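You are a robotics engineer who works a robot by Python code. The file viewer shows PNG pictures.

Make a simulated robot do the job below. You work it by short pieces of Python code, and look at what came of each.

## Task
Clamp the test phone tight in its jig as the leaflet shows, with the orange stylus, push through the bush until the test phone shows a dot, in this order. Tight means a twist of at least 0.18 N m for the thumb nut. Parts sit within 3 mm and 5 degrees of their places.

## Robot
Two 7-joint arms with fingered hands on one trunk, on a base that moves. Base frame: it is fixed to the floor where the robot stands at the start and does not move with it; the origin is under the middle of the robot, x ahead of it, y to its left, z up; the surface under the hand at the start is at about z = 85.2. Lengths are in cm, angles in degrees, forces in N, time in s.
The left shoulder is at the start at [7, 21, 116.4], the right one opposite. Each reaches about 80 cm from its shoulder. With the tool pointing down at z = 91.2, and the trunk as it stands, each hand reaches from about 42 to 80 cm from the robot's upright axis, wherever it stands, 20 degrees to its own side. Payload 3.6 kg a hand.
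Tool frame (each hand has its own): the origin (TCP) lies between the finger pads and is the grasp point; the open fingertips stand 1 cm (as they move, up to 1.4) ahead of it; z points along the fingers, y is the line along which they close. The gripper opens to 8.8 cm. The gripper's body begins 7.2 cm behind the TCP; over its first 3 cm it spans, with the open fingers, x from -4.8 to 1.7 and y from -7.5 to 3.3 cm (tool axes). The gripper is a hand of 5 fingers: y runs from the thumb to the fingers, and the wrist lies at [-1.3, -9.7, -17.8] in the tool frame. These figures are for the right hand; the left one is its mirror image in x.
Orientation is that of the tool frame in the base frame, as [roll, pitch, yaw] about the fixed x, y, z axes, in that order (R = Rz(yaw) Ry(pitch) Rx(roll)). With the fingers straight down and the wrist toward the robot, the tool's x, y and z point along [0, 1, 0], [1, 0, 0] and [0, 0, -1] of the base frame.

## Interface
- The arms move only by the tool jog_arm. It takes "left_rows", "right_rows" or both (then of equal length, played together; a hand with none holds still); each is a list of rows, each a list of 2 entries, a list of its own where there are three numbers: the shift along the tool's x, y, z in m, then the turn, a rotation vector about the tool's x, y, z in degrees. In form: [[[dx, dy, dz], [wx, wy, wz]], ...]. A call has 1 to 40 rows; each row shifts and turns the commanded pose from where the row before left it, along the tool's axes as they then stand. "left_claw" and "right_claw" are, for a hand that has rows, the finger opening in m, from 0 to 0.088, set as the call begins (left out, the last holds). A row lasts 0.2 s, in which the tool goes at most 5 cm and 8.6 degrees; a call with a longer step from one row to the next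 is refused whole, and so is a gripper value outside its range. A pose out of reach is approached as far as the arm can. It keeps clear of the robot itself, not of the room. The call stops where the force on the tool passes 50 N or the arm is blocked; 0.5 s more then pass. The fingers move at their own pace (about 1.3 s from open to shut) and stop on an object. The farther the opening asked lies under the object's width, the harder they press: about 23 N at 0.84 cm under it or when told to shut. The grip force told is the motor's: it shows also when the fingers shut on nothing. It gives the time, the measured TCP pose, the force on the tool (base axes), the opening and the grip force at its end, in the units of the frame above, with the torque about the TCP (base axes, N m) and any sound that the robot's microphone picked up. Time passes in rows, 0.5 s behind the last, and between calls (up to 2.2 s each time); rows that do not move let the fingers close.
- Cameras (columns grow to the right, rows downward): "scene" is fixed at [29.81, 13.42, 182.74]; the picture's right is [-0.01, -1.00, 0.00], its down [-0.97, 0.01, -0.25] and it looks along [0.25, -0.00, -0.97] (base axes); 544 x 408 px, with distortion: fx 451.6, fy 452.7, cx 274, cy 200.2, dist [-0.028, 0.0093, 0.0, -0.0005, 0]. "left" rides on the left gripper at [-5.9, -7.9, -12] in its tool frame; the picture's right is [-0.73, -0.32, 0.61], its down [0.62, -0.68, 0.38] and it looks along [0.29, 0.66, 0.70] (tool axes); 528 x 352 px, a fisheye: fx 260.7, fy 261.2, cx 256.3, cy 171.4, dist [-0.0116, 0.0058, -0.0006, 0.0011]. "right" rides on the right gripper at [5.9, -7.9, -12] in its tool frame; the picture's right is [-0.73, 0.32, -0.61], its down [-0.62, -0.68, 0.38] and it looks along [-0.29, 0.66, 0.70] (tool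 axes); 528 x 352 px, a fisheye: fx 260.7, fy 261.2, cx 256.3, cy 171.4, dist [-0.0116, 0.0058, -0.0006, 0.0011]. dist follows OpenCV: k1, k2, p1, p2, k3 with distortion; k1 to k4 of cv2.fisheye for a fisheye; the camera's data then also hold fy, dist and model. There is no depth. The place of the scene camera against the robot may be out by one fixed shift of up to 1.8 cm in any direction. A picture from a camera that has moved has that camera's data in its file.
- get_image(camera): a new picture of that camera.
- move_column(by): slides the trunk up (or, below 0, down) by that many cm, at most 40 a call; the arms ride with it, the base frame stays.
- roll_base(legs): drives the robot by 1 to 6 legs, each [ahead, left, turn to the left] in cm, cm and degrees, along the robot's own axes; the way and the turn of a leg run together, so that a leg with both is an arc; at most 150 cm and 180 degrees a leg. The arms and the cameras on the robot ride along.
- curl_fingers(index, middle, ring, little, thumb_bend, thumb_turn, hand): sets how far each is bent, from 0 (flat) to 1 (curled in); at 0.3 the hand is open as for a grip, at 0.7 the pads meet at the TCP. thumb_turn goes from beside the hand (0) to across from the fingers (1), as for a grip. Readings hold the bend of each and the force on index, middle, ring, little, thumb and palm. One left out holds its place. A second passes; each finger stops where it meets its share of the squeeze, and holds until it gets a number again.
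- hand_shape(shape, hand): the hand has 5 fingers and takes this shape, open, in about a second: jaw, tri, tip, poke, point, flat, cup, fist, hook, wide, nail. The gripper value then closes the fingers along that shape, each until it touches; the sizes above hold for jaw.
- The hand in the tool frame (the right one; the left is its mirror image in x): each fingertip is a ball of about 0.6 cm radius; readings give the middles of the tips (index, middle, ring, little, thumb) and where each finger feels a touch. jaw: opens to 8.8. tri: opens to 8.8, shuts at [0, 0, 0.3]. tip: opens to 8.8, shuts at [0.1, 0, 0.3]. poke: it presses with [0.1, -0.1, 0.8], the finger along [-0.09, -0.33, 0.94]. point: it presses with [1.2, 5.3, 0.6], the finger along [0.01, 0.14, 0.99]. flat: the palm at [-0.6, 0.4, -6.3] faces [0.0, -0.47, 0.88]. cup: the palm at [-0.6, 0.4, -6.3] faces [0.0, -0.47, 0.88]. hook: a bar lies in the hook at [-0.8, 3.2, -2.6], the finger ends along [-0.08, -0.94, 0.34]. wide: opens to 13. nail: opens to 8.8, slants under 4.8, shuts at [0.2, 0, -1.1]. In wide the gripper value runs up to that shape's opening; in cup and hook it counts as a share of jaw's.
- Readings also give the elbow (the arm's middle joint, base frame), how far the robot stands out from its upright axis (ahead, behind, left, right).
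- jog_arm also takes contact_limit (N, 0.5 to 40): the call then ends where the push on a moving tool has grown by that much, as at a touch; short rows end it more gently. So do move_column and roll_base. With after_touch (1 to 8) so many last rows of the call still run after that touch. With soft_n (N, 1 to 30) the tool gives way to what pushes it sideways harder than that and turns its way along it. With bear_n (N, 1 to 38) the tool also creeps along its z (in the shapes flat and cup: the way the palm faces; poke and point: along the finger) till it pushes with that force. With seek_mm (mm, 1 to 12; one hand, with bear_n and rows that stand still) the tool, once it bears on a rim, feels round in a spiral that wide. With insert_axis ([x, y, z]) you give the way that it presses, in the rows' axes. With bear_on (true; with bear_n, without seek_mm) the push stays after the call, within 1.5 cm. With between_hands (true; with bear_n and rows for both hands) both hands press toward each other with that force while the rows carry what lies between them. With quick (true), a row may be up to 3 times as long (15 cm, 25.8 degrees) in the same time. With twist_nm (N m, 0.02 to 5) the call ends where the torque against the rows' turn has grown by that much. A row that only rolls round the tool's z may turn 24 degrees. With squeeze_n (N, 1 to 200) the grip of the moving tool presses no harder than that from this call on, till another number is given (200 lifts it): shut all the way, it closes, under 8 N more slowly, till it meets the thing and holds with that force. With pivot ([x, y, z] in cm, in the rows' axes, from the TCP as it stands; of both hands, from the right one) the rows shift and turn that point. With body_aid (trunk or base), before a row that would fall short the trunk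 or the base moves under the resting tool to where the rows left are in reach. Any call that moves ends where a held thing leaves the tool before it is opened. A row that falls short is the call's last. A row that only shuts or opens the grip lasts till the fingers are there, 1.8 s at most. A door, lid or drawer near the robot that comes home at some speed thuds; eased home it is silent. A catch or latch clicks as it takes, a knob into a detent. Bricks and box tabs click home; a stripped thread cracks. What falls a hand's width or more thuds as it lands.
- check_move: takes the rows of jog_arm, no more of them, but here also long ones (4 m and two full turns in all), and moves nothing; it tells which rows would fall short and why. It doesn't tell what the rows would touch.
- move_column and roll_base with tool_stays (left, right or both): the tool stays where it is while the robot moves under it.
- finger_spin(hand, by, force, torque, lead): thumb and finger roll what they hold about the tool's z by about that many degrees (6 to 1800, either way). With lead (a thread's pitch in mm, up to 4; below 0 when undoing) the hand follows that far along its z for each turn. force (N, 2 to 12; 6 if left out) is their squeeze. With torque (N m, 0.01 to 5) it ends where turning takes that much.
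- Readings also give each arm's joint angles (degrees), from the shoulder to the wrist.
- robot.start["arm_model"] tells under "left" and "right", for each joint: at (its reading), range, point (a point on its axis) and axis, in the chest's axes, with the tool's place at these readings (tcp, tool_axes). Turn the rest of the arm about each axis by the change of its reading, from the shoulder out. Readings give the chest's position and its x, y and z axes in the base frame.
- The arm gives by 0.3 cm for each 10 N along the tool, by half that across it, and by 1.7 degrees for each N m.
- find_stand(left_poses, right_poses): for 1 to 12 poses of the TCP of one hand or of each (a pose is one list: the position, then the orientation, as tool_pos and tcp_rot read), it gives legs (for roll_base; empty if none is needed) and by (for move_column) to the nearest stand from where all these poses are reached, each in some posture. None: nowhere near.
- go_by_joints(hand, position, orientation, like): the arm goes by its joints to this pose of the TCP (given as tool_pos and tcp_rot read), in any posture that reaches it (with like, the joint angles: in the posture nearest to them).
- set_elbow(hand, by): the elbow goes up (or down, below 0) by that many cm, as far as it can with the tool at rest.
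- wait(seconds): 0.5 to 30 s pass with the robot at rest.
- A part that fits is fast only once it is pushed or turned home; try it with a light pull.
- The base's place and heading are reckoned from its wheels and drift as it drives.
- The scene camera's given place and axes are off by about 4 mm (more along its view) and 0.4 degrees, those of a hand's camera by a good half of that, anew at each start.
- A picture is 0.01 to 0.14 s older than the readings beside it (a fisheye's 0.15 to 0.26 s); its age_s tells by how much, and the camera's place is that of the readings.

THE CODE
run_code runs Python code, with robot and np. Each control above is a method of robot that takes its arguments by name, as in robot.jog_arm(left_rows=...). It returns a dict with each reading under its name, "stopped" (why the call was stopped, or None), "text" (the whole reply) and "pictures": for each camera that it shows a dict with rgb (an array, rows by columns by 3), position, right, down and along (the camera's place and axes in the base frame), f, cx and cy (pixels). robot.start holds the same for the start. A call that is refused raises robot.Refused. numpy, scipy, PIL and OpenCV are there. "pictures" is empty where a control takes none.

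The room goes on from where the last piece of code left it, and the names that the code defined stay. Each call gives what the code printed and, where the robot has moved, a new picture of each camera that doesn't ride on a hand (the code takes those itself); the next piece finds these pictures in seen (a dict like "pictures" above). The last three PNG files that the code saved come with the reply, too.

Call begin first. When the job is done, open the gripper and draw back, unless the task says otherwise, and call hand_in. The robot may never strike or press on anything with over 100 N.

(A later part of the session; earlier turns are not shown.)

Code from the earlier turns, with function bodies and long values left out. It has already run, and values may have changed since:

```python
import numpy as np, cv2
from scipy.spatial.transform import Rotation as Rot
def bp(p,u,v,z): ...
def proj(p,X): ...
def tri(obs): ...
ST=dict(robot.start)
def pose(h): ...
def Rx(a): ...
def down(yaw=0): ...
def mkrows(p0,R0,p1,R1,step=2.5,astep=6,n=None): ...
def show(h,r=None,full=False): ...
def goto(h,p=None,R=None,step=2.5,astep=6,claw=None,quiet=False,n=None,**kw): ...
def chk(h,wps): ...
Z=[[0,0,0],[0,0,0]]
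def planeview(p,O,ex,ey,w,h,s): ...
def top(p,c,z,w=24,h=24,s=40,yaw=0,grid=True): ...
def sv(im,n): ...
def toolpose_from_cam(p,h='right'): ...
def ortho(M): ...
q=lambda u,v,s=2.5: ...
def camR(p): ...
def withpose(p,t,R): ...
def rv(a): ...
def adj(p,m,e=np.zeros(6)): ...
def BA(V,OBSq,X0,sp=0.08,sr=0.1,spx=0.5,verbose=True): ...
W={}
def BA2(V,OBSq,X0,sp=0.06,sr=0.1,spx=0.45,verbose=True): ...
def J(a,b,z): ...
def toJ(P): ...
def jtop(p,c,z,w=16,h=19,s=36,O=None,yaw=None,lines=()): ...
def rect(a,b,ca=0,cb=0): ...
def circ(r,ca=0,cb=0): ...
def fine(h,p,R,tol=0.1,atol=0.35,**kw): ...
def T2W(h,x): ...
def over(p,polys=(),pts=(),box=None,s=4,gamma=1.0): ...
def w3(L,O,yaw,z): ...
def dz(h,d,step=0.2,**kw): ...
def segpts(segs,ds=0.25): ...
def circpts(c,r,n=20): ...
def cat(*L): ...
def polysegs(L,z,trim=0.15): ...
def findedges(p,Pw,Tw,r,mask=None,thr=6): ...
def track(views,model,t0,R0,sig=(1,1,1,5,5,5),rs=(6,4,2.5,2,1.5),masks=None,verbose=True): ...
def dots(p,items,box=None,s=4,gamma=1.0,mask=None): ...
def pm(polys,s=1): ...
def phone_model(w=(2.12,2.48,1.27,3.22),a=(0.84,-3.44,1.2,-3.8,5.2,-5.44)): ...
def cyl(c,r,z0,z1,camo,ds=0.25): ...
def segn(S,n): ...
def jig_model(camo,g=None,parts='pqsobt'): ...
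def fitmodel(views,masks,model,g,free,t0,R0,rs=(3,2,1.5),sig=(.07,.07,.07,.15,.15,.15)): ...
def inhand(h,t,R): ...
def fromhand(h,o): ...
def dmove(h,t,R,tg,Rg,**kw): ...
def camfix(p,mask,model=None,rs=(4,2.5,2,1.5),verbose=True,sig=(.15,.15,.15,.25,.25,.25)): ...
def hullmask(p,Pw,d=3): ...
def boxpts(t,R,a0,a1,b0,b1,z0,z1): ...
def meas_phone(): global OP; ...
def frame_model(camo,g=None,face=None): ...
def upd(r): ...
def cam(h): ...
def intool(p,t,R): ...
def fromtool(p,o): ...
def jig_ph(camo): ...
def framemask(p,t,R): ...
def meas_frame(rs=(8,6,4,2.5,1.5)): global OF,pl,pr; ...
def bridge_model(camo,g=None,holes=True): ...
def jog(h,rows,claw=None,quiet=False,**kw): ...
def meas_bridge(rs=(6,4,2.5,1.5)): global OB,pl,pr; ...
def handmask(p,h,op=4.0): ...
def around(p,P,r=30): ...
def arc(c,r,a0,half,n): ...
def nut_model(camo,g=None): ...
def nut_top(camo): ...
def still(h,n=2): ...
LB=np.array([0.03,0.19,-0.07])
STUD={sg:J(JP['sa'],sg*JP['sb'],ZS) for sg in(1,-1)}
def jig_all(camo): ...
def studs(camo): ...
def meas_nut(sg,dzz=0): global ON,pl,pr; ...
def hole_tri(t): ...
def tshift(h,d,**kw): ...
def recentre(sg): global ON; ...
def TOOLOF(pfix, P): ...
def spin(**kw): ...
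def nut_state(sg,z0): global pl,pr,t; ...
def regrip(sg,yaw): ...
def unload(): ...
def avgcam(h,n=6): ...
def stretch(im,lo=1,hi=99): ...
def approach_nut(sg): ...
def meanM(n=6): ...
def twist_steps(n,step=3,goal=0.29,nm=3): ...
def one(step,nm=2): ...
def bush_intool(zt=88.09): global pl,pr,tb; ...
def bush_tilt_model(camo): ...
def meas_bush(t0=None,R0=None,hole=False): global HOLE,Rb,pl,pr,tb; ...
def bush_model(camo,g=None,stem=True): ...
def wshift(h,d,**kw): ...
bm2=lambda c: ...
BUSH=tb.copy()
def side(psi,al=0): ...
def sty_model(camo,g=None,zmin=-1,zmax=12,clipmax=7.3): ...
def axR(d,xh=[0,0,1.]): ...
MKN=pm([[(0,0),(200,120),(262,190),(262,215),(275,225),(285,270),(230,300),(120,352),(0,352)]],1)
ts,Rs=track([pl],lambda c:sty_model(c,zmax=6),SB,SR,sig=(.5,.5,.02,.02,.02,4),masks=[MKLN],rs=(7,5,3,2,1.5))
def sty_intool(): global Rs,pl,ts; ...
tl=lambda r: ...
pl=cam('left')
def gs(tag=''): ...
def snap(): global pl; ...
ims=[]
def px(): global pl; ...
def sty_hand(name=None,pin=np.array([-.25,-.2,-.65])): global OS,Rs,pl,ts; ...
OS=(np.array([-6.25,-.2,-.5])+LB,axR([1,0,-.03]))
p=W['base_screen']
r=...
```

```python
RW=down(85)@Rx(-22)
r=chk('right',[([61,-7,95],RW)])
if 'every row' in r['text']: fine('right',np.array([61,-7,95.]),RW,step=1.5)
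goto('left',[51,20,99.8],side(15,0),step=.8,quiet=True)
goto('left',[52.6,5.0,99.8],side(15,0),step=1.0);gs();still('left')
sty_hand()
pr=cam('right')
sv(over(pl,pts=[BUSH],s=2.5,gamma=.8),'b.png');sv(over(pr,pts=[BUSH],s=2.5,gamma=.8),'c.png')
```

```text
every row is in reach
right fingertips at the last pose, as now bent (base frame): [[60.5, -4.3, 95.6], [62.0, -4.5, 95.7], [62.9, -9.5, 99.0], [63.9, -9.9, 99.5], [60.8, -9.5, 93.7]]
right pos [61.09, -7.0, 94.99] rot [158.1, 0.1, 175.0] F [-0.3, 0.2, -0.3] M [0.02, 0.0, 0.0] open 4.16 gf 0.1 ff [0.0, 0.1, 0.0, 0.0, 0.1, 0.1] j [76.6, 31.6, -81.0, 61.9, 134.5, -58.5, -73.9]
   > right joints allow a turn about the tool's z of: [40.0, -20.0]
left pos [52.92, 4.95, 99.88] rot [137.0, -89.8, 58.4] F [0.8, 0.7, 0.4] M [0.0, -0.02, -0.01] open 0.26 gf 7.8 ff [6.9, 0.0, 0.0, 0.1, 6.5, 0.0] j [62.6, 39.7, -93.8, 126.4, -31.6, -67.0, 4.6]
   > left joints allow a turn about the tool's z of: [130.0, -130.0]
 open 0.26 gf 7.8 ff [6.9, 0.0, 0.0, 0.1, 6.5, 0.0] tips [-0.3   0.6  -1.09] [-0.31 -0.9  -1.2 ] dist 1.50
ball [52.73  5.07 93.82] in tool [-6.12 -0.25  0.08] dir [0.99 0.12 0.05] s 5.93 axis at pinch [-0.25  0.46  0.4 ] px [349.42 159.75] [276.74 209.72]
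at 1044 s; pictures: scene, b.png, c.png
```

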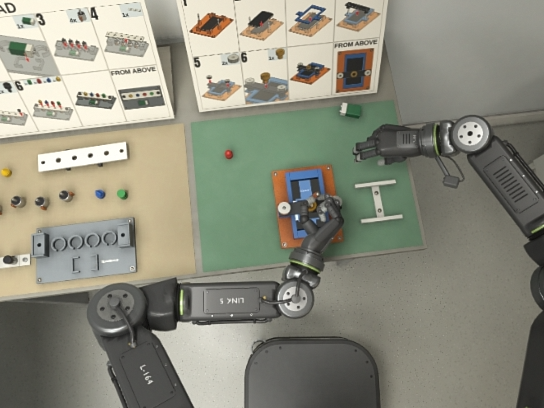

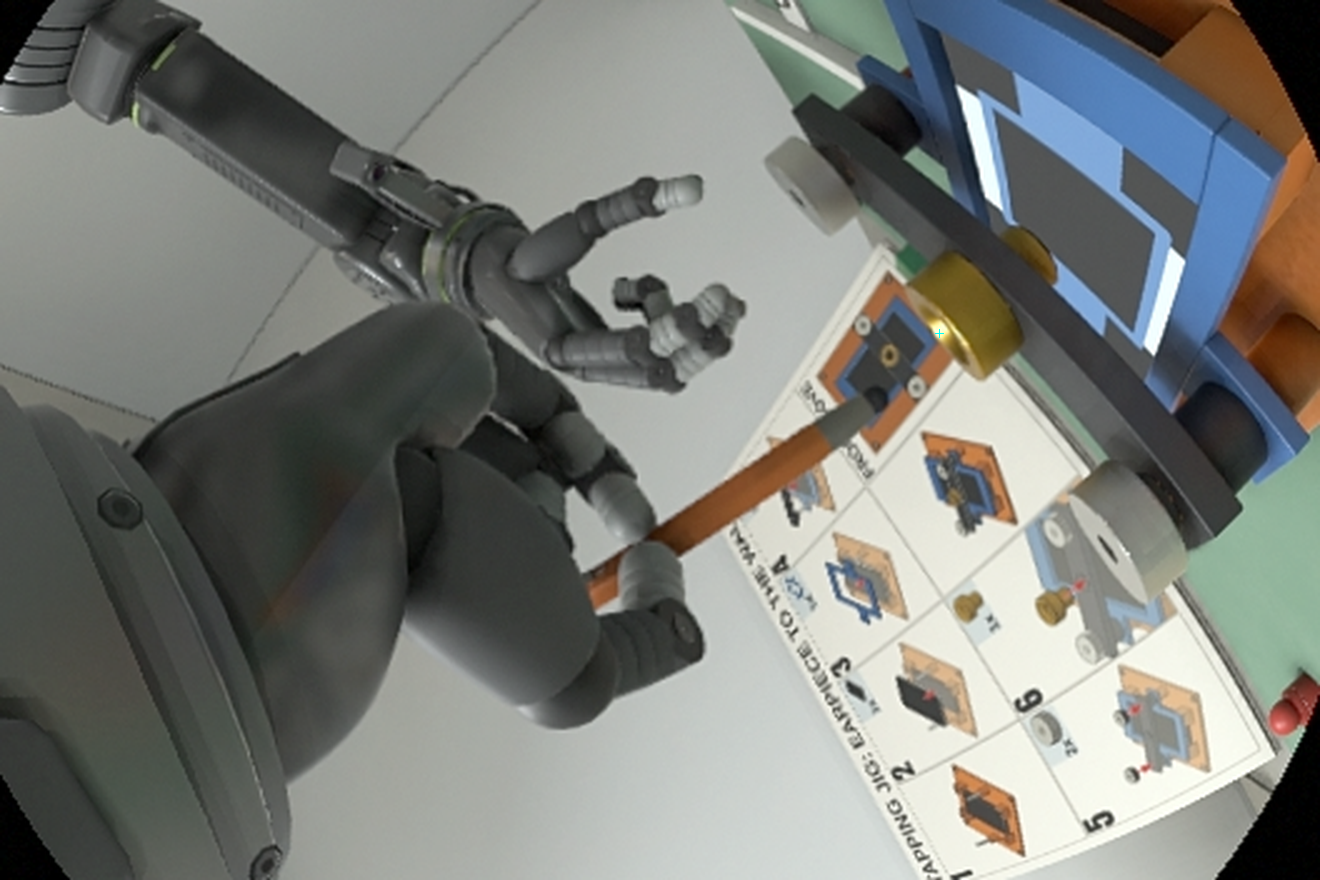

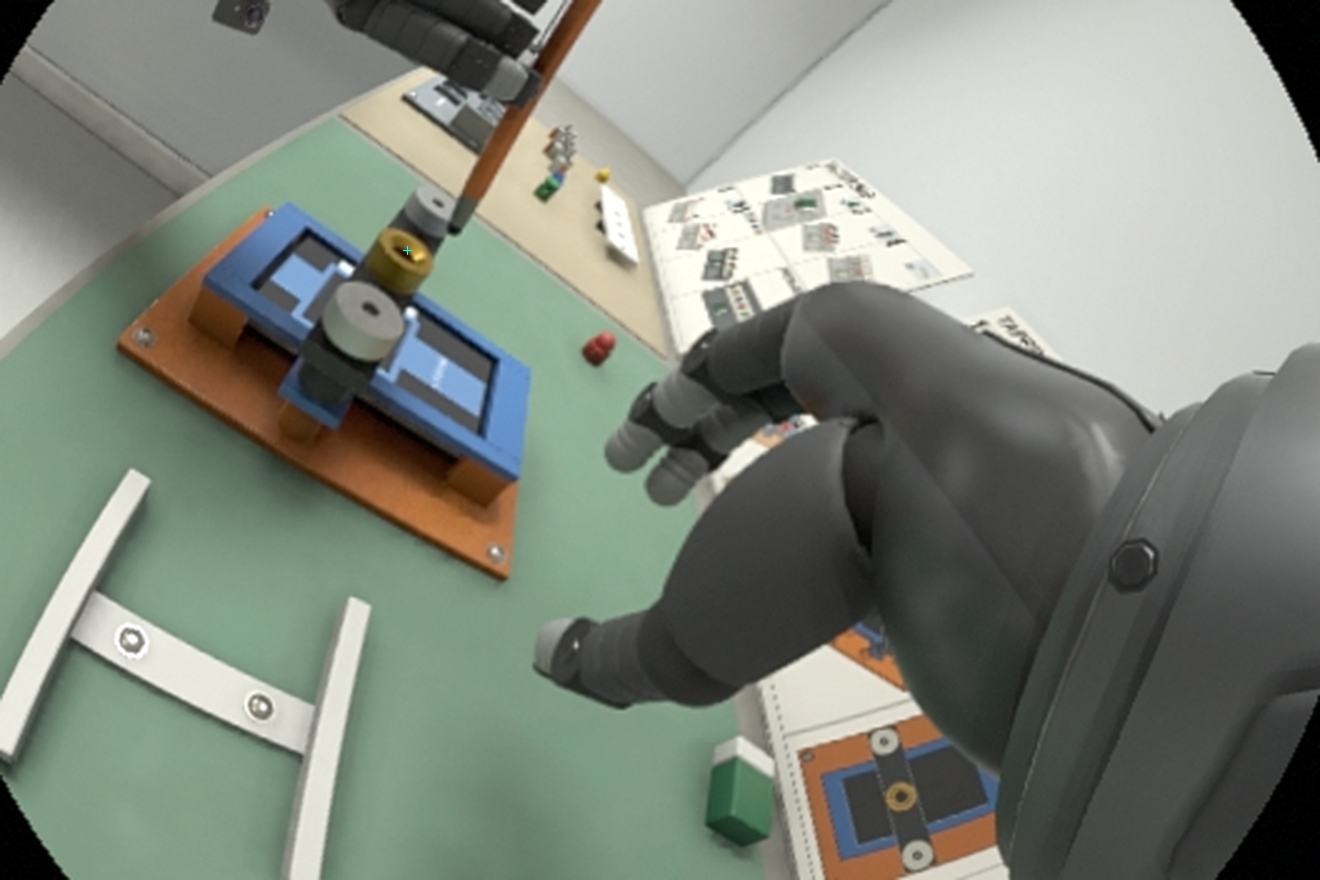

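```python
def cylm(c,r,h,camo,far=True):
    c=np.array(c,float);v=camo-c;a0=np.arctan2(v[1],v[0]);L=[]
    L.append(arc(c,r,a0+(np.pi if v[2]>0 else 0),1.3,12));L.append(arc(c-[0,0,h],r,a0+(0 if v[2]>-h else np.pi),1.3,12))
    P=np.concatenate([np.linspace(a,b,5) for a,b in cyl(c[:2],r,c[2]-.2,c[2]-h+.2,camo)]);L.append((P,np.tile([0,0,1.],(len(P),1))))
    return cat(*L)
NT={sg:STUD[sg]+[0,0,.3]-BUSH for sg in(1,-1)}
def top_model(camo): return cat(cylm([0,0,0],1.25,1.27,camo),cylm([0,0,0],1.25,1.27,camo),cylm(NT[1],1.25,1.17,camo),cylm(NT[-1],1.25,1.17,camo))
def fixto(p,mask=None,rs=(5,3,2,1.5)):
    t,R=track([p],top_model,BUSH,np.eye(3),sig=(.2,.2,.2,.3,.3,.3),rs=rs,masks=[mask],verbose=False)
    return withpose(p,BUSH+R.T@(p['position']-t),R.T@camR(p)),t-BUSH
def stymask(p,t,R):
    return hullmask(p,np.concatenate([t+circpts([0,0,z],.5,8)[0]@R.T for z in(-.4,6)]),2)
def meas_sty(init=None,zmin=-1,name='a.png',zmax=5.2):
    global pl,pr,ts,Rs,OS
    o=cam('left');pr0=cam('right')
    t,R=fromtool(o,OS)
    pl,e1=fixto(o,MKN|stymask(o,t,R));pr,e2=fixto(pr0,stymask(pr0,t,R))
    dR=camR(pl)@camR(o).T;t=pl['position']+dR@(t-o['position']);R=dR@R
    if init is not None: t,R=init(pl,pr)
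    zmin=max(zmin,BUSH[2]+.5-t[2]) if t[2]<BUSH[2]+.6 else zmin
    ts,Rs=track([pl,pr],lambda c:sty_model(c,zmin=zmin,zmax=zmax),t,R,sig=(.3,.3,.3 if zmin<1.2 else .03,4,4,.1),masks=[MKN,None],rs=(4,3,2,1.5),verbose=False)
    OS=intool(o,o['position']+dR.T@(ts-pl['position']),dR.T@Rs)
    d=Rs[:,2];a=OS[0]-LB;dt=OS[1][:,2];s=(-.25-a[0])/dt[0]
    print('camfix',e1,e2,'| ball-bush',ts-BUSH,'lean deg',np.degrees(d[:2]),'| in tool',a,dt,'pinch',a+s*dt)
    sv(np.hstack([dots(p,[(sty_model,ts,Rs),(top_model,BUSH,np.eye(3))],box=around(p,BUSH+[0,0,1.5],k),s=400/k,gamma=.7) for p,k in ((pl,100),(pr,66))]),name)
    return ts-BUSH,d
def init(pl,pr):
    b=tri([(pl,875/2.5-.5,399/2.5-.5),(pr,455/2.5-.5,227/2.5-.5)]);print(b)
    tp,Rt=pose('left');pin=tp+Rt@np.array([-.25,-.2,-.65]);return b[0],axR(pin-b[0],[1,0,0])
e,d=meas_sty(init)
```

```text
(array([53.32,  4.81, 93.79]), [0.05, 0.05])
camfix [-0.13  0.12  0.05] [-0.04  0.13  0.  ] | ball-bush [ 1.   -0.16  1.92] lean deg [-10.49  -0.77] | in tool [-6.13  0.02  0.5 ] [ 0.98 -0.04 -0.18] pinch [-0.25 -0.19 -0.58]
at 1044 s; pictures: a.png
```

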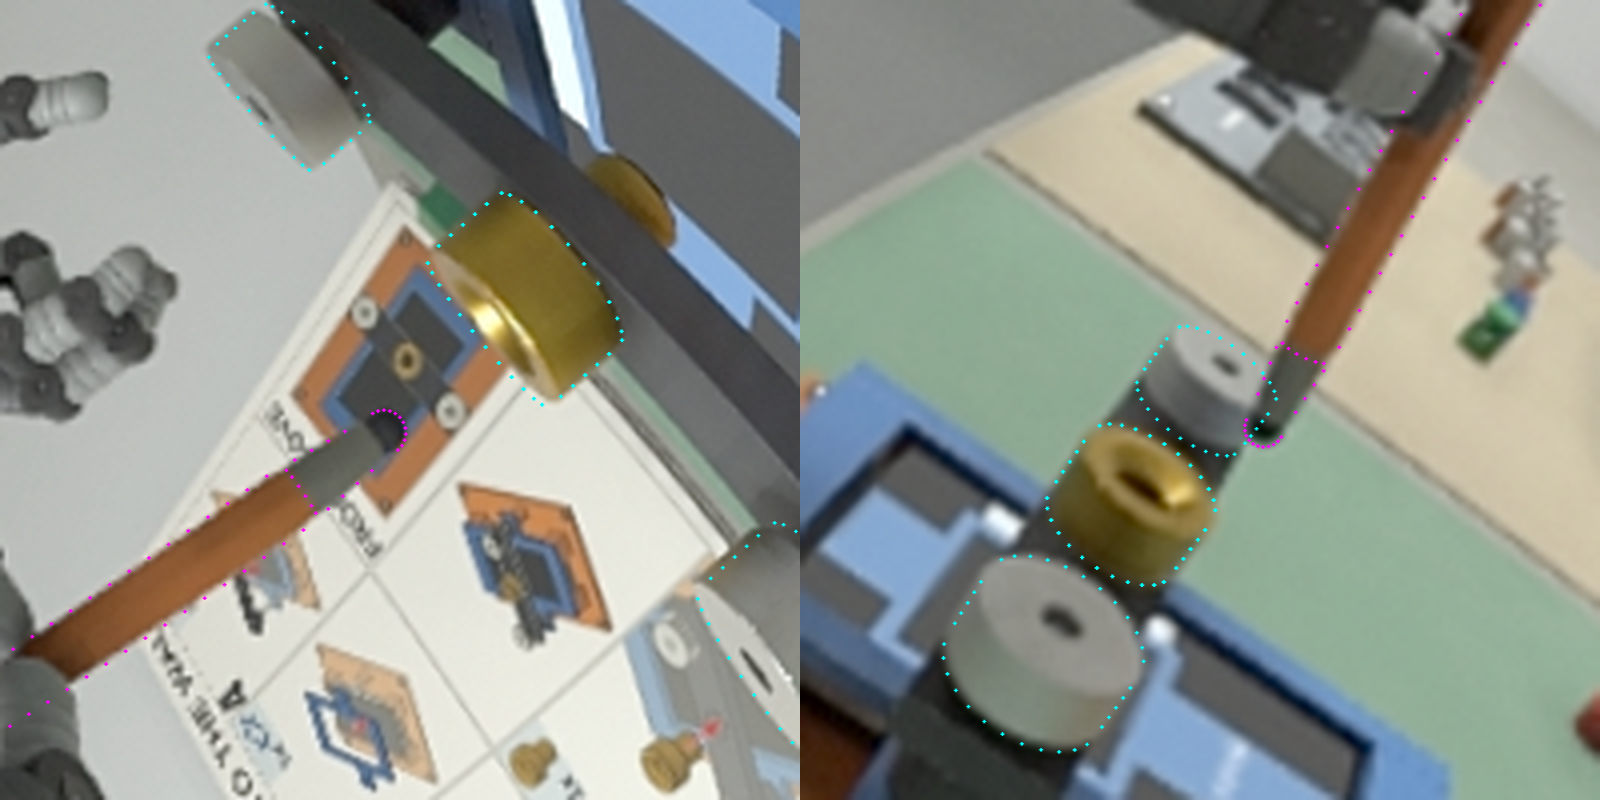

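```python
def servo(e,d,zt,g=1.0,ga=1.0):
    p,R=pose('left');w=np.cross(d,[0,0,1.]);Q=Rot.from_rotvec(w/np.linalg.norm(w)*np.arcsin(np.linalg.norm(w))*ga).as_matrix()
    lever=-R@(OS[0]-LB)
    dp=(np.array([0,0,zt])-e)*g+Q@lever-lever
    ang=np.degrees(Rot.from_matrix(Q).magnitude());n=max(2,int(np.ceil(max(np.linalg.norm(dp)/.3,ang/1.5))))
    rows=mkrows(p,R,p+dp,Q@R,1,3,n)
    r=jog('left',rows,quiet=True,contact_limit=2.5);still('left');return r
servo(e,d,1.2);e,d=meas_sty();gs()
for i in range(3):
    if np.hypot(e[0],e[1])<0.07 and np.degrees(np.hypot(d[0],d[1]))<1.2 and i>0:break
    servo(e,d,0.7,.8,.8);e,d=meas_sty()
gs();show('left',still('left'))
```

```text
camfix [-0.07  0.02  0.08] [-0.03  0.09  0.03] | ball-bush [0.02 0.16 1.19] lean deg [ 0.29 -0.61] | in tool [-6.13  0.02  0.51] [ 0.98 -0.03 -0.18] pinch [-0.25 -0.17 -0.56]
 open 0.26 gf 7.3 ff [6.7, 0.0, 0.0, 0.0, 6.6, 0.1] tips [-0.3   0.6  -1.09] [-0.31 -0.9  -1.2 ] dist 1.50
camfix [-0.14 -0.06  0.03] [-0.03  0.07  0.05] | ball-bush [0.01 0.23 0.73] lean deg [-0.42 -2.59] | in tool [-6.08 -0.22  0.64] [ 0.98  0.01 -0.2 ] pinch [-0.25 -0.16 -0.52]
camfix [-0.28  0.01  0.13] [-0.03  0.07  0.06] | ball-bush [0.13 0.09 0.64] lean deg [-0.21 -0.84] | in tool [-6.08 -0.34  0.5 ] [ 0.98  0.02 -0.2 ] pinch [-0.25 -0.23 -0.67]
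camfix [-0.36 -0.08  0.06] [-0.03  0.09  0.04] | ball-bush [-0.09 -0.04  0.67] lean deg [0.26 0.31] | in tool [-6.08 -0.33  0.5 ] [ 0.98  0.02 -0.2 ] pinch [-0.25 -0.24 -0.67]
 open 0.26 gf 7.7 ff [6.5, 0.0, 0.0, 0.0, 6.3, 0.1] tips [-0.3   0.6  -1.09] [-0.15 -0.88 -1.21] dist 1.49
left pos [52.82, 5.11, 98.57] rot [175.3, -78.4, 19.7] F [0.0, 0.4, 0.1] M [-0.01, -0.01, -0.01] open 0.26 gf 7.4 ff [6.5, 0.0, 0.0, 0.1, 6.3, 0.0] j [64.6, 41.1, -91.2, 127.9, -17.8, -64.9, 6.2]
   > left joints allow a turn about the tool's z of: [140.0, -130.0]
at 1051 s; pictures: scene, a.png
```

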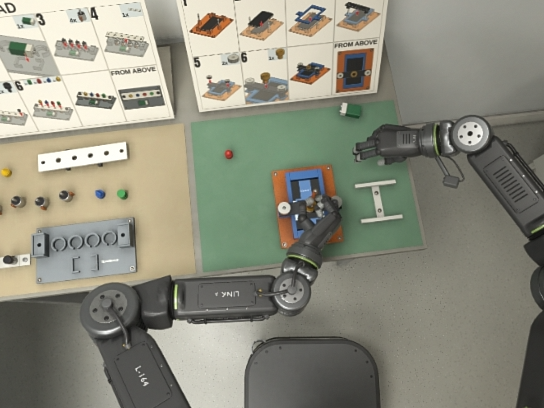

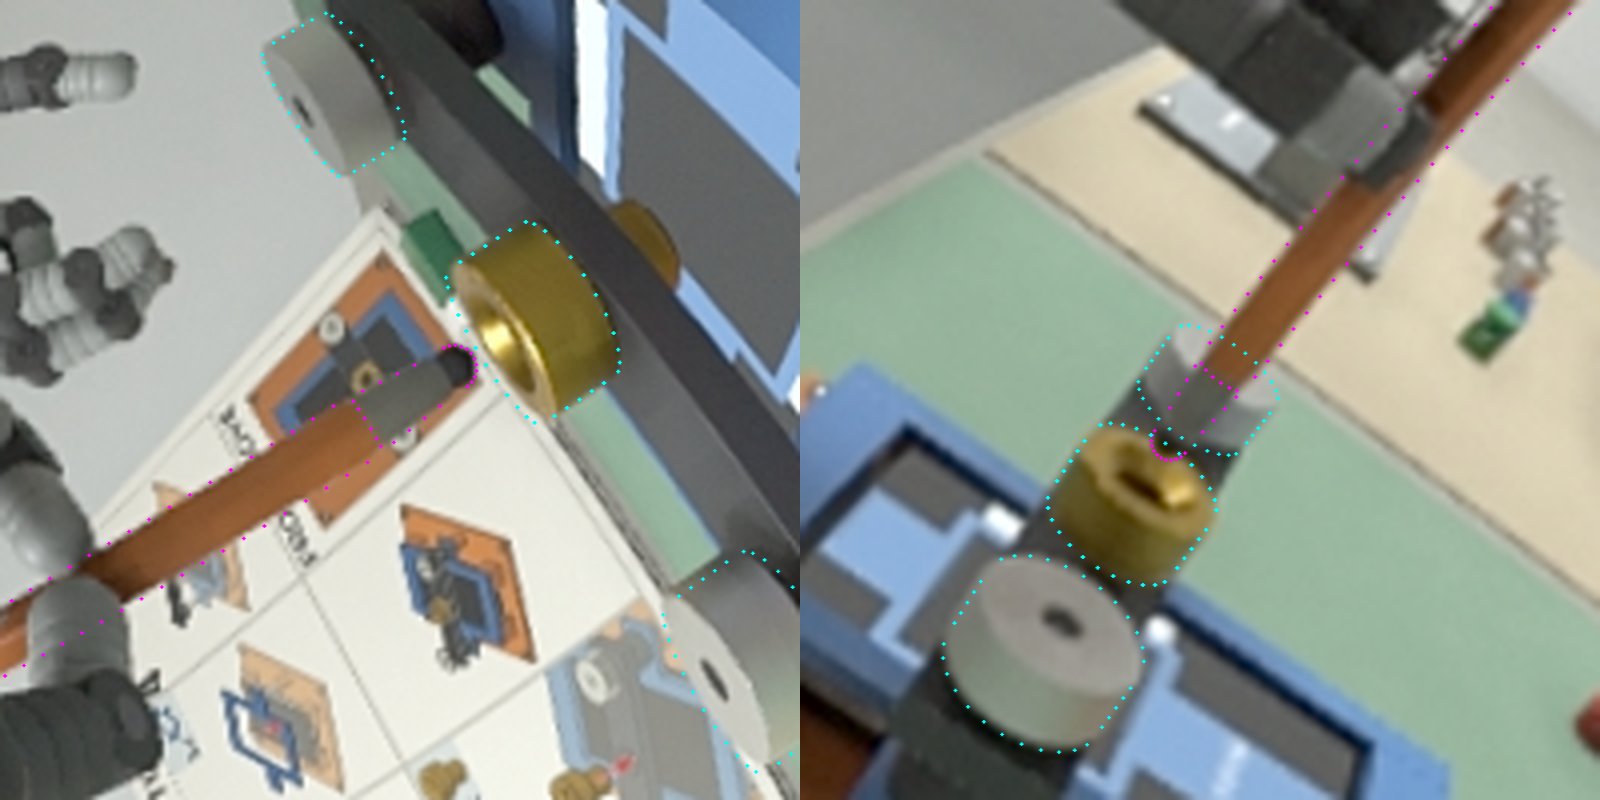

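```python
wshift('left',[0.05,0.02,-0.2],quiet=True,contact_limit=2)
r=dz('left',-1.3,0.15,contact_limit=2,quiet=True);still('left');gs();print(ST['left_mean force'])
e,d=meas_sty()
def axis_off(e,d): return (e+d*(0-e[2])/d[2])[:2]
print('axis at bush top',axis_off(e,d))
```

```text
open 0.2 gf 8.3 ff [6.2, 0.0, 0.0, 0.0, 6.5, 0.0] tips [-0.23  0.58 -0.99] [-0.15 -0.88 -1.21] dist 1.48
[-0.25, 0.24, -0.54]
camfix [-0.11 -0.06  0.09] [-0.02  0.05  0.06] | ball-bush [ 0.09 -0.08 -0.62] lean deg [-0.2   1.02] | in tool [-6.03 -0.18  0.6 ] [ 0.98 -0.   -0.2 ] pinch [-0.25 -0.19 -0.58]
axis at bush top [ 0.08 -0.07]
at 1054 s; pictures: scene, a.png
```

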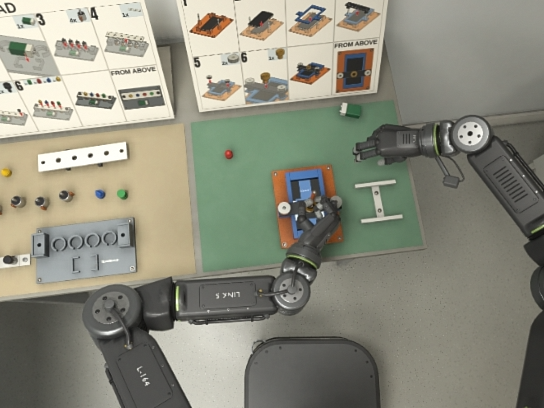

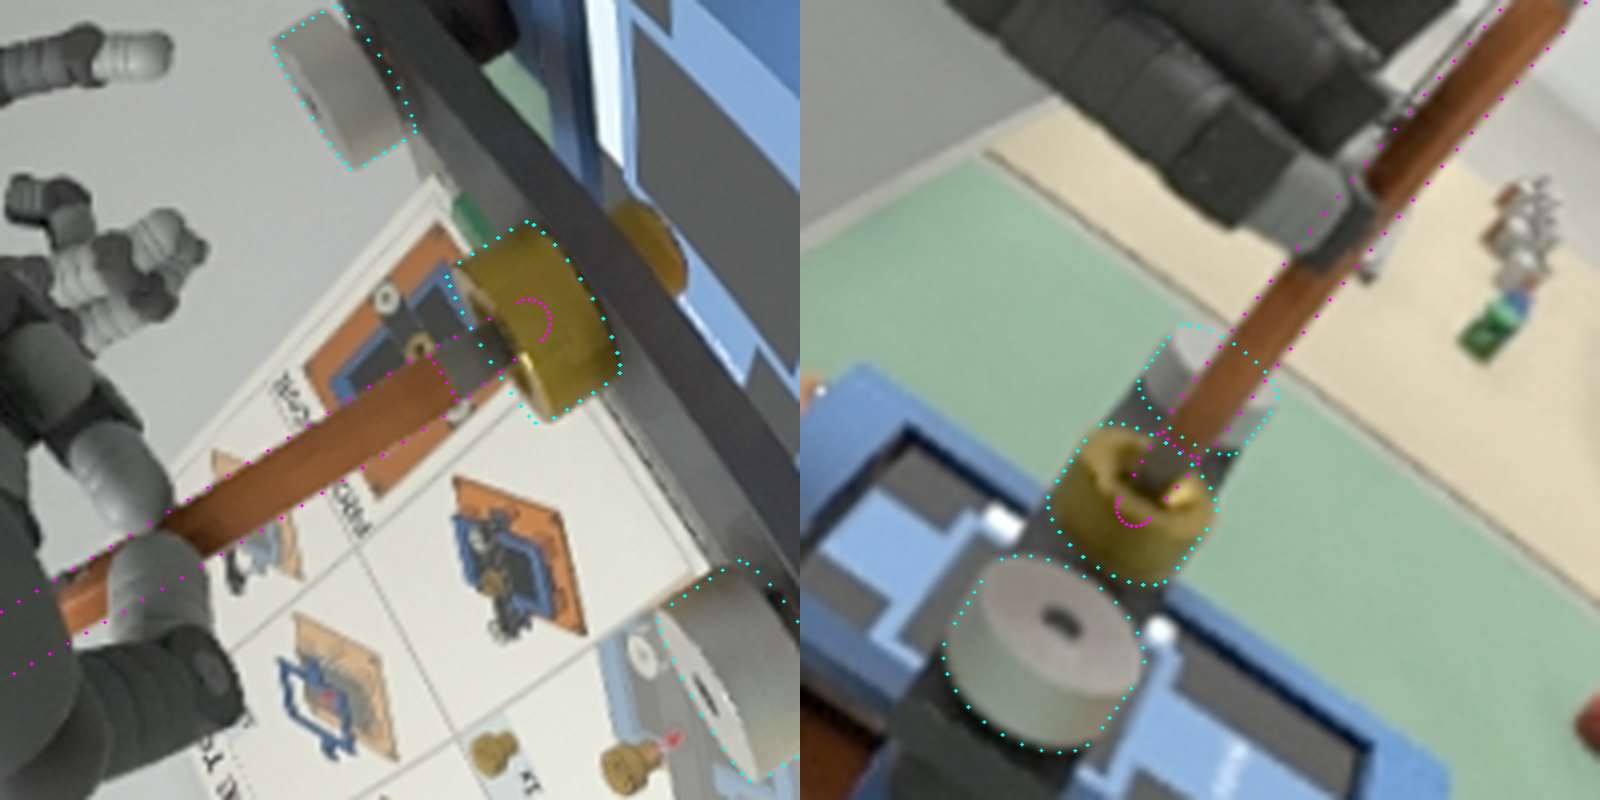

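```python
wshift('left',[-0.06,0.04,-0.2],quiet=True,contact_limit=2)
r=dz('left',-1.2,0.15,contact_limit=2,quiet=True);still('left');gs();print(ST['left_mean force'])
e,d=meas_sty();print('axis at bush top',axis_off(e,d),'pinch off',(e+d*5.9)[:2])
if not r['stopped']:
    o=(e+d*5.9)[:2]
    wshift('left',[-o[0]*.6,-o[1]*.6,-0.2],quiet=True,contact_limit=2)
    r=dz('left',-(e[2]-0.2+3.25),0.15,contact_limit=2,quiet=True);still('left');gs();print(ST['left_mean force'])
    e,d=meas_sty();print('axis at bush top',axis_off(e,d),'pinch off',(e+d*5.9)[:2])
SC=np.array([52.34,4.97,87.85])
sv(over(pl,s=2.5,gamma=.8),'b.png');sv(over(pl,box=around(pl,SC,70),s=8,gamma=.7),'c.png')
```

```text
open 0.15 gf 7.8 ff [5.1, 0.0, 0.0, 0.1, 5.9, 0.0] tips [-0.34  0.36 -1.13] [-0.29 -1.04 -1.15] dist 1.40
[0.21, 0.11, -0.06]
camfix [-0.33 -0.02  0.03] [-0.04  0.06  0.15] | ball-bush [ 0.11 -0.1  -2.  ] lean deg [-0.18  1.92] | in tool [-6.04 -0.14  0.57] [ 0.98 -0.02 -0.2 ] pinch [-0.25 -0.24 -0.6 ]
axis at bush top [ 0.1  -0.04] pinch off [0.09 0.1 ]
 open 0.21 gf 7.1 ff [5.3, 0.0, 0.0, 0.1, 5.8, 0.0] tips [-0.34  0.36 -1.13] [-0.29 -1.04 -1.15] dist 1.40
[0.18, 0.12, 0.09]
camfix [-0.38 -0.12  0.01] [-0.04  0.07  0.14] | ball-bush [ 0.25 -0.25 -3.15] lean deg [-0.82  2.06] | in tool [-6.05 -0.2   0.53] [ 0.98 -0.02 -0.21] pinch [-0.25 -0.34 -0.69]
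axis at bush top [ 0.21 -0.13] pinch off [ 0.17 -0.04]
at 1061 s; pictures: scene, a.png, b.png, c.png
```

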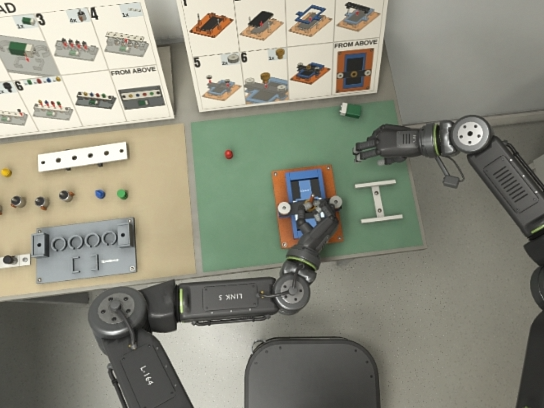

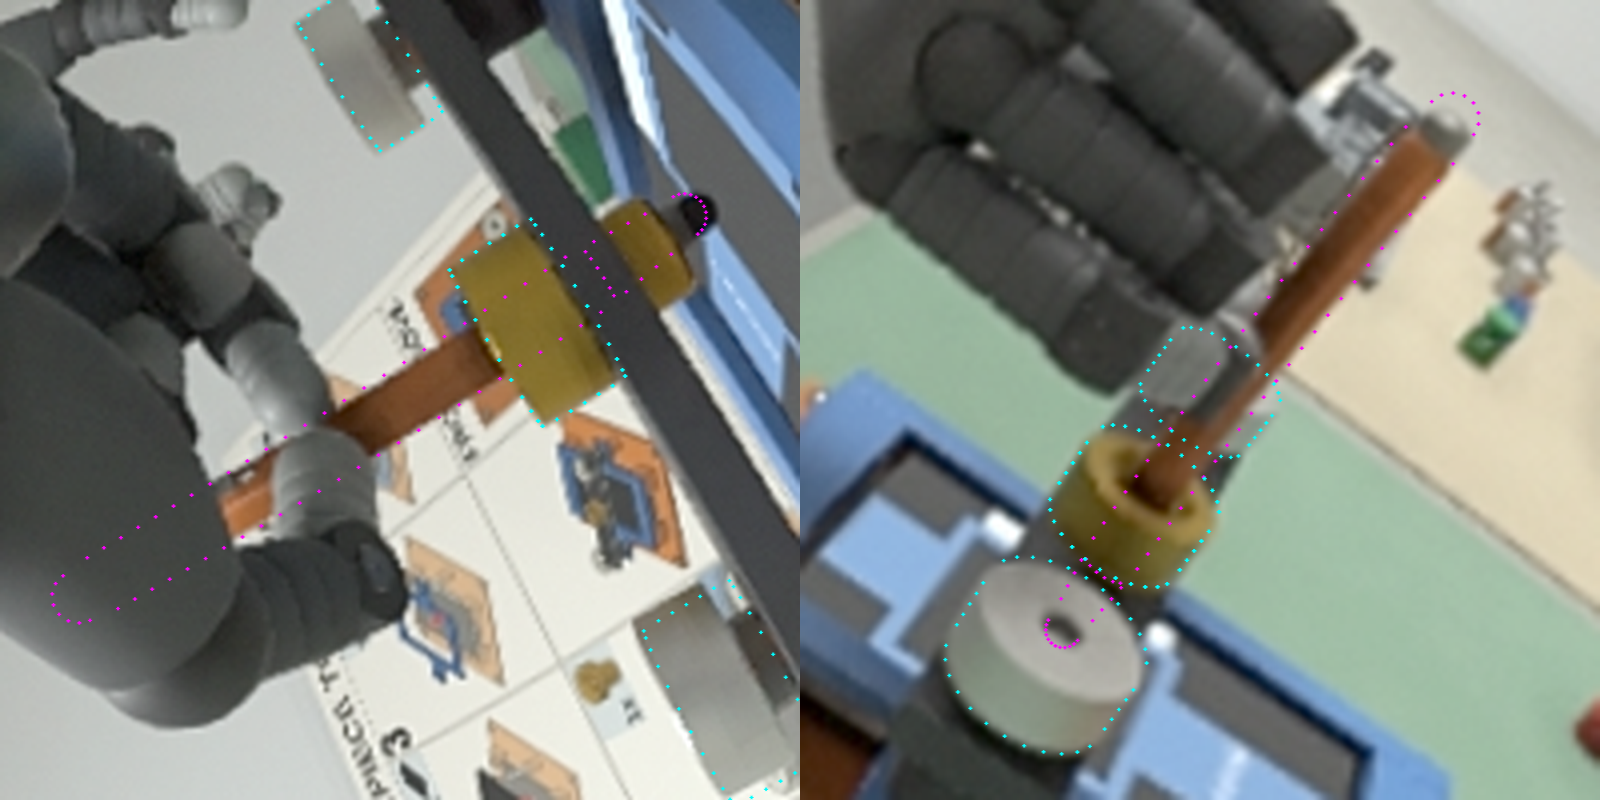

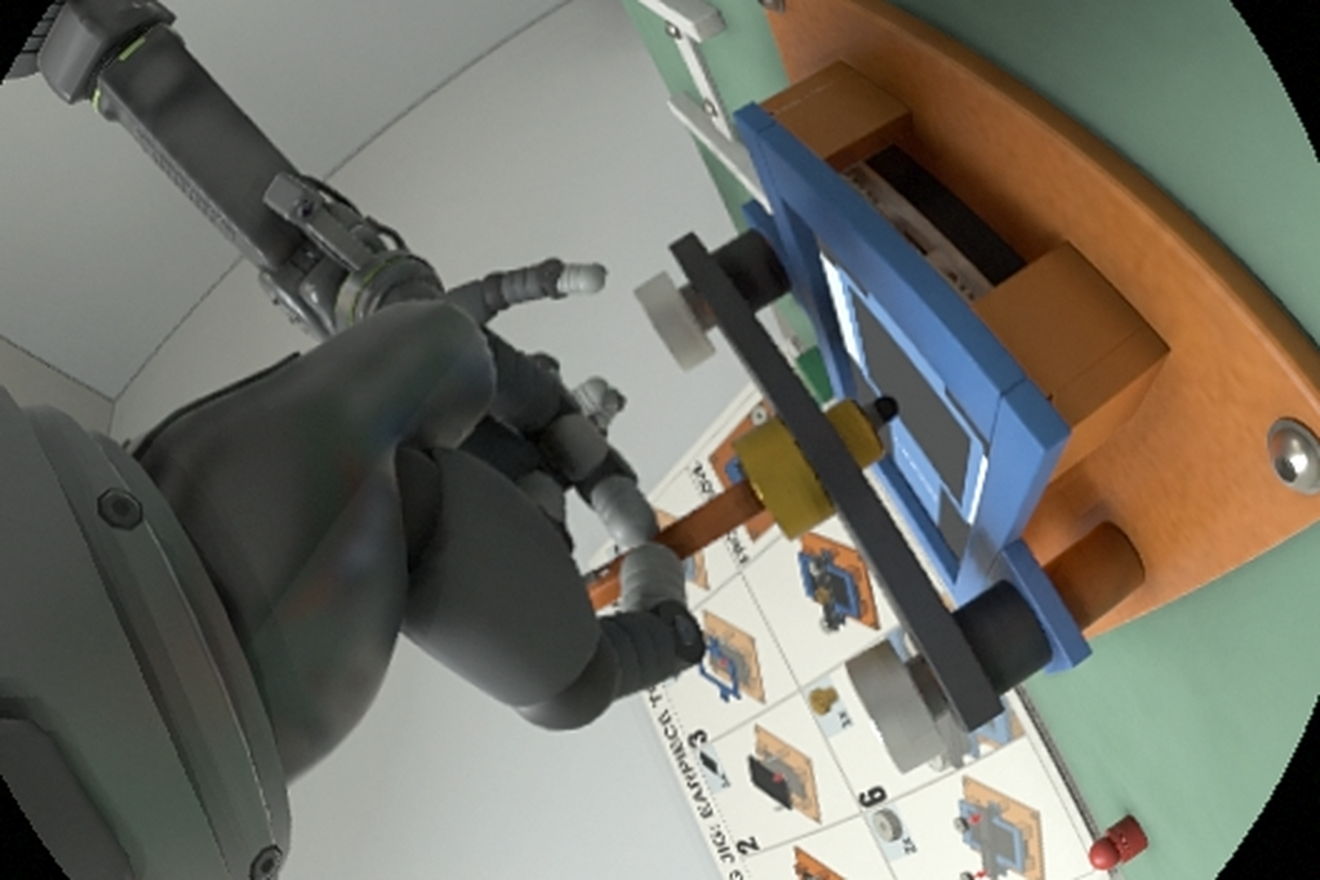

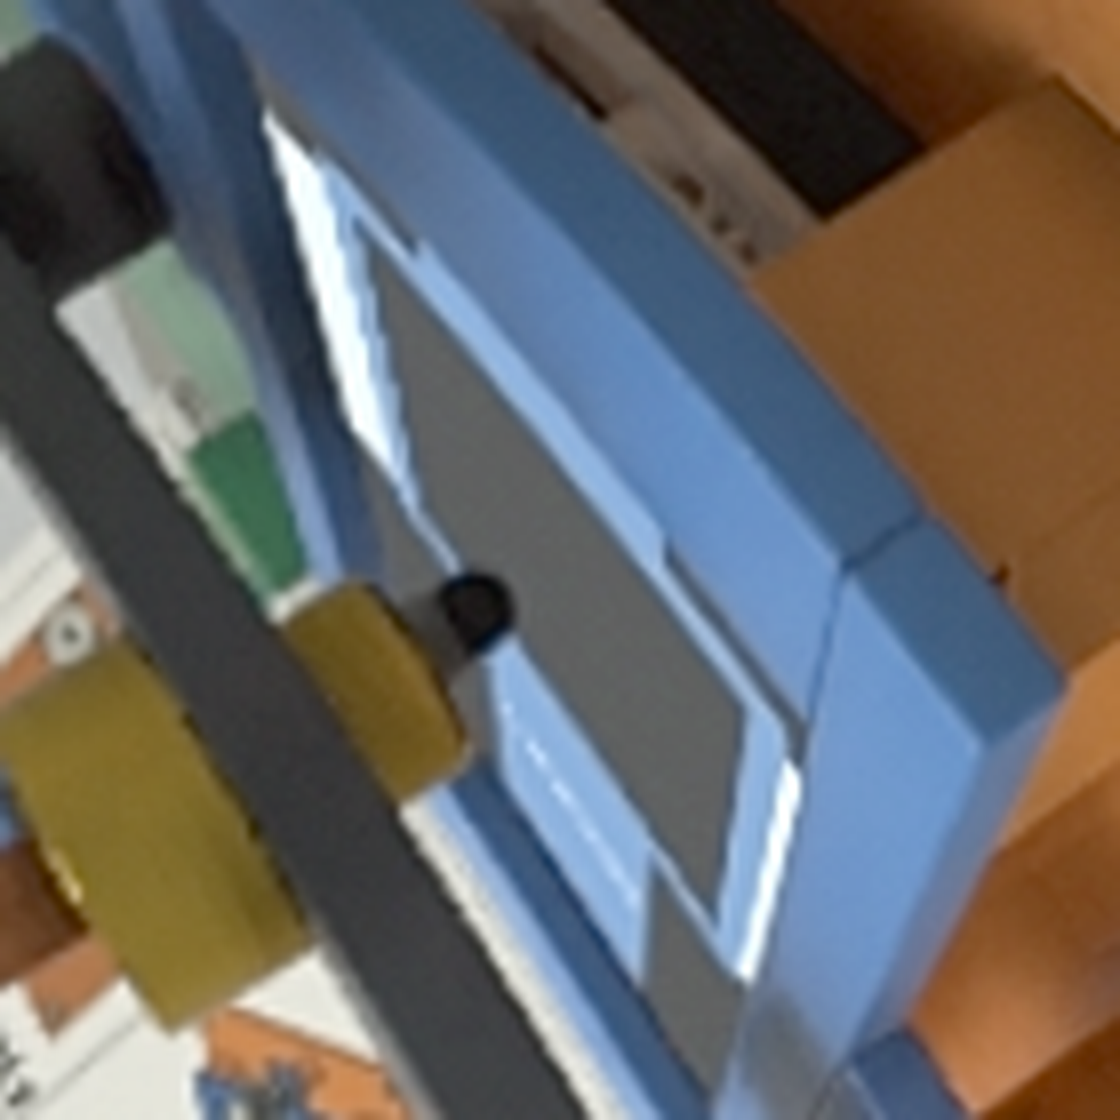

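```python
def scr(name='c.png'):
    global pl
    pl=cam('left');sv(over(pl,box=around(pl,SC,70),s=8,gamma=.7),name)
r=dz('left',-0.7,0.05,contact_limit=2);print([l for l in r['text'].split('\n') if 'heard' in l])
r=still('left',3);gs();print(ST['left_mean force'])
scr();pr=cam('right');sv(over(pr,box=around(pr,SC,90),s=6,gamma=.7),'b.png')
```

```text
left pos [52.88, 5.12, 94.19] rot [175.3, -78.4, 19.7] F [0.4, -0.1, 0.7] M [-0.01, 0.04, -0.01] open 0.0 gf 7.2 ff [0.0, 0.0, 0.0, 0.0, 0.0, 0.0] j [59.9, 40.1, -93.7, 123.1, -25.6, -62.4, 10.3] STOPPED: stopped in row 9 (left hand): the force on the tool changed by as much as was asked; the commanded pose now lies on the row's line, as far along as the tool got
   > left joints allow a turn about the tool's z of: [140.0, -130.0]
   > stopped in row 9 (left hand): the force on the tool changed by as much as was asked; the commanded pose now lies on the row's line, as far along as the tool got
[]
left pos [52.94, 5.12, 94.03] rot [175.3, -78.4, 19.7] F [0.2, -0.6, 0.0] M [-0.01, -0.02, 0.0] open 0.0 gf 7.5 ff [0.0, 0.1, 0.0, 0.0, 0.0, 0.0] j [59.9, 40.0, -93.7, 122.9, -25.7, -62.3, 10.3]
   > left joints allow a turn about the tool's z of: [140.0, -130.0]
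   > heard: pop
 open 0.0 gf 7.5 ff [0.0, 0.1, 0.0, 0.0, 0.0, 0.0] tips [-0.39  0.23 -1.17] [-0.18 -0.58 -1.17] dist 0.84
[-0.42, -0.1, 0.28]
at 1064 s; pictures: scene, c.png, b.png
```

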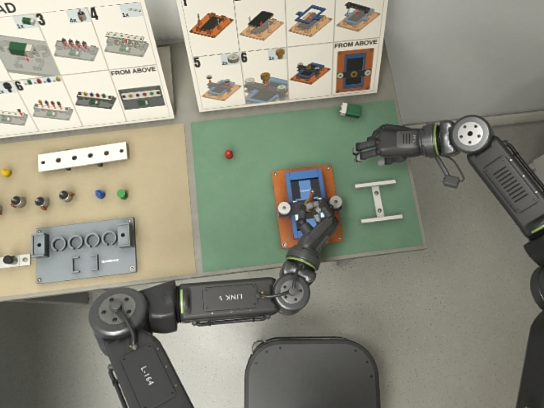

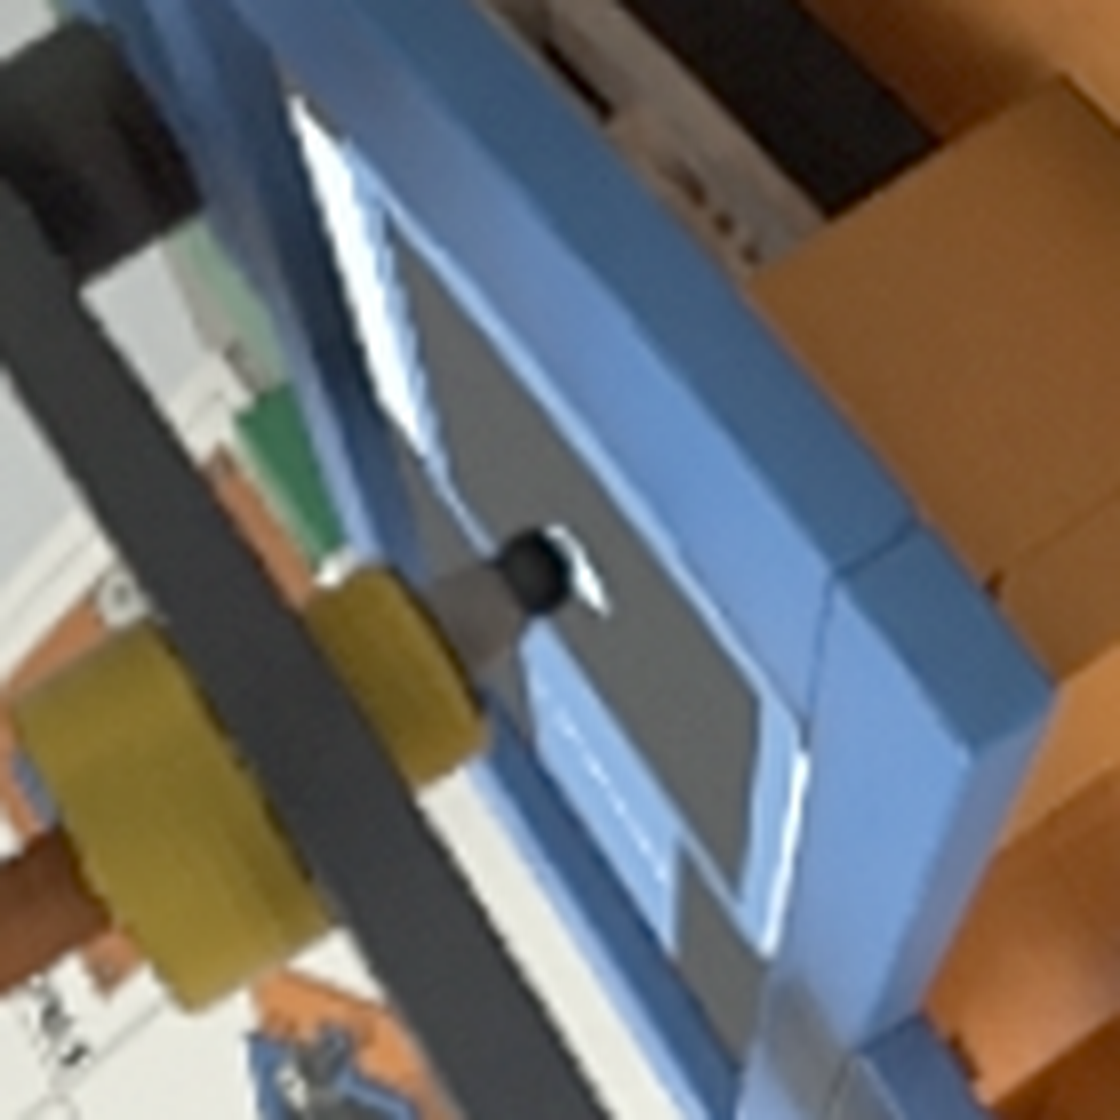

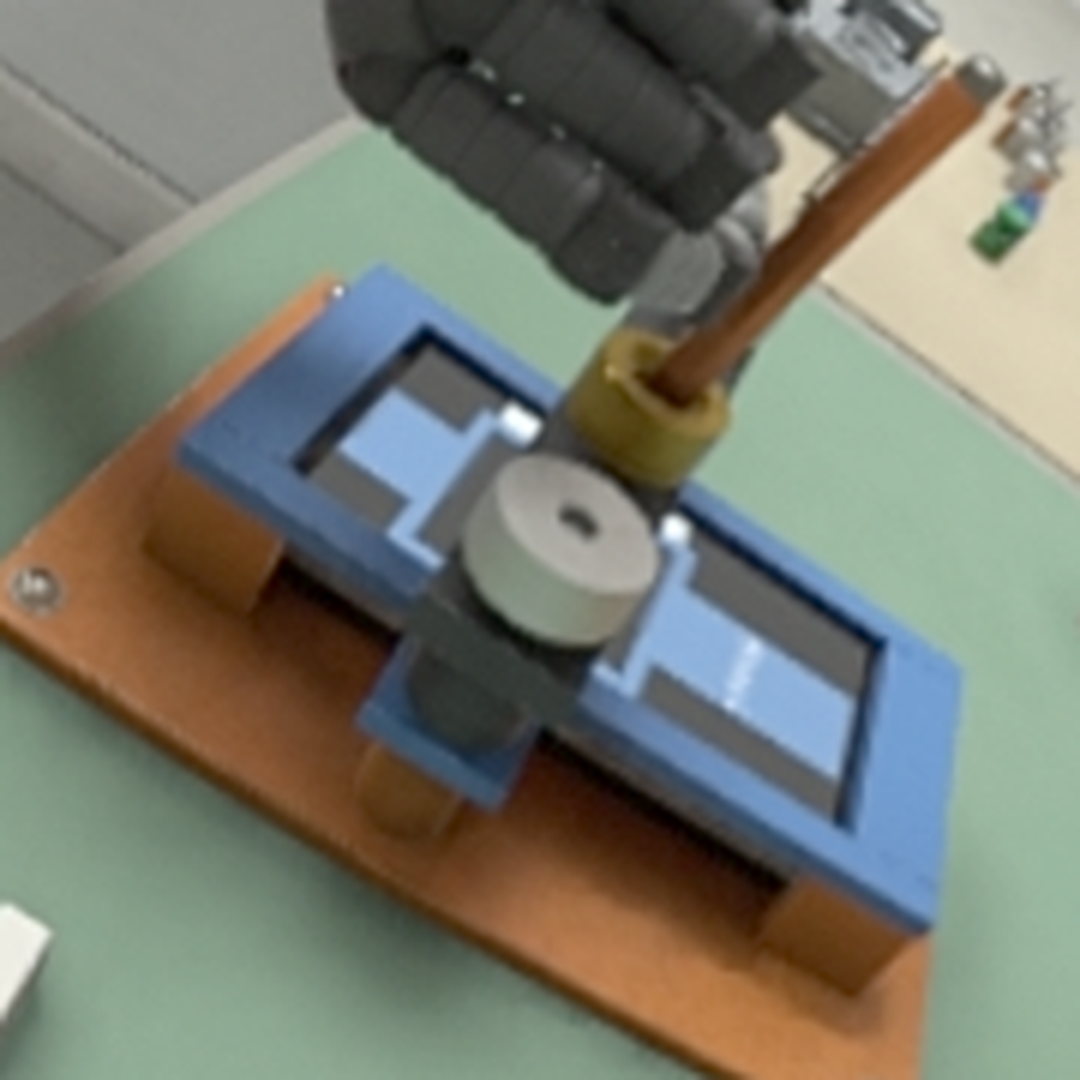

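```python
PS=pose('left')
jog('left',[[[0,0,-.003],[0,0,0]]]*6,quiet=True)
dz('left',3.0,0.5,quiet=True);r=still('left')
pl=cam('left');pr=cam('right');W['after']=pl
sv(over(pl,s=2.5,gamma=.8),'a.png');sv(over(pl,box=around(pl,SC+[0,0,1.5],60),s=10,gamma=.7),'b.png');sv(over(pr,box=around(pr,SC+[0,0,4],60),s=10,gamma=.7),'c.png')
```

```text
at 1068 s; pictures: scene, a.png, b.png, c.png
```

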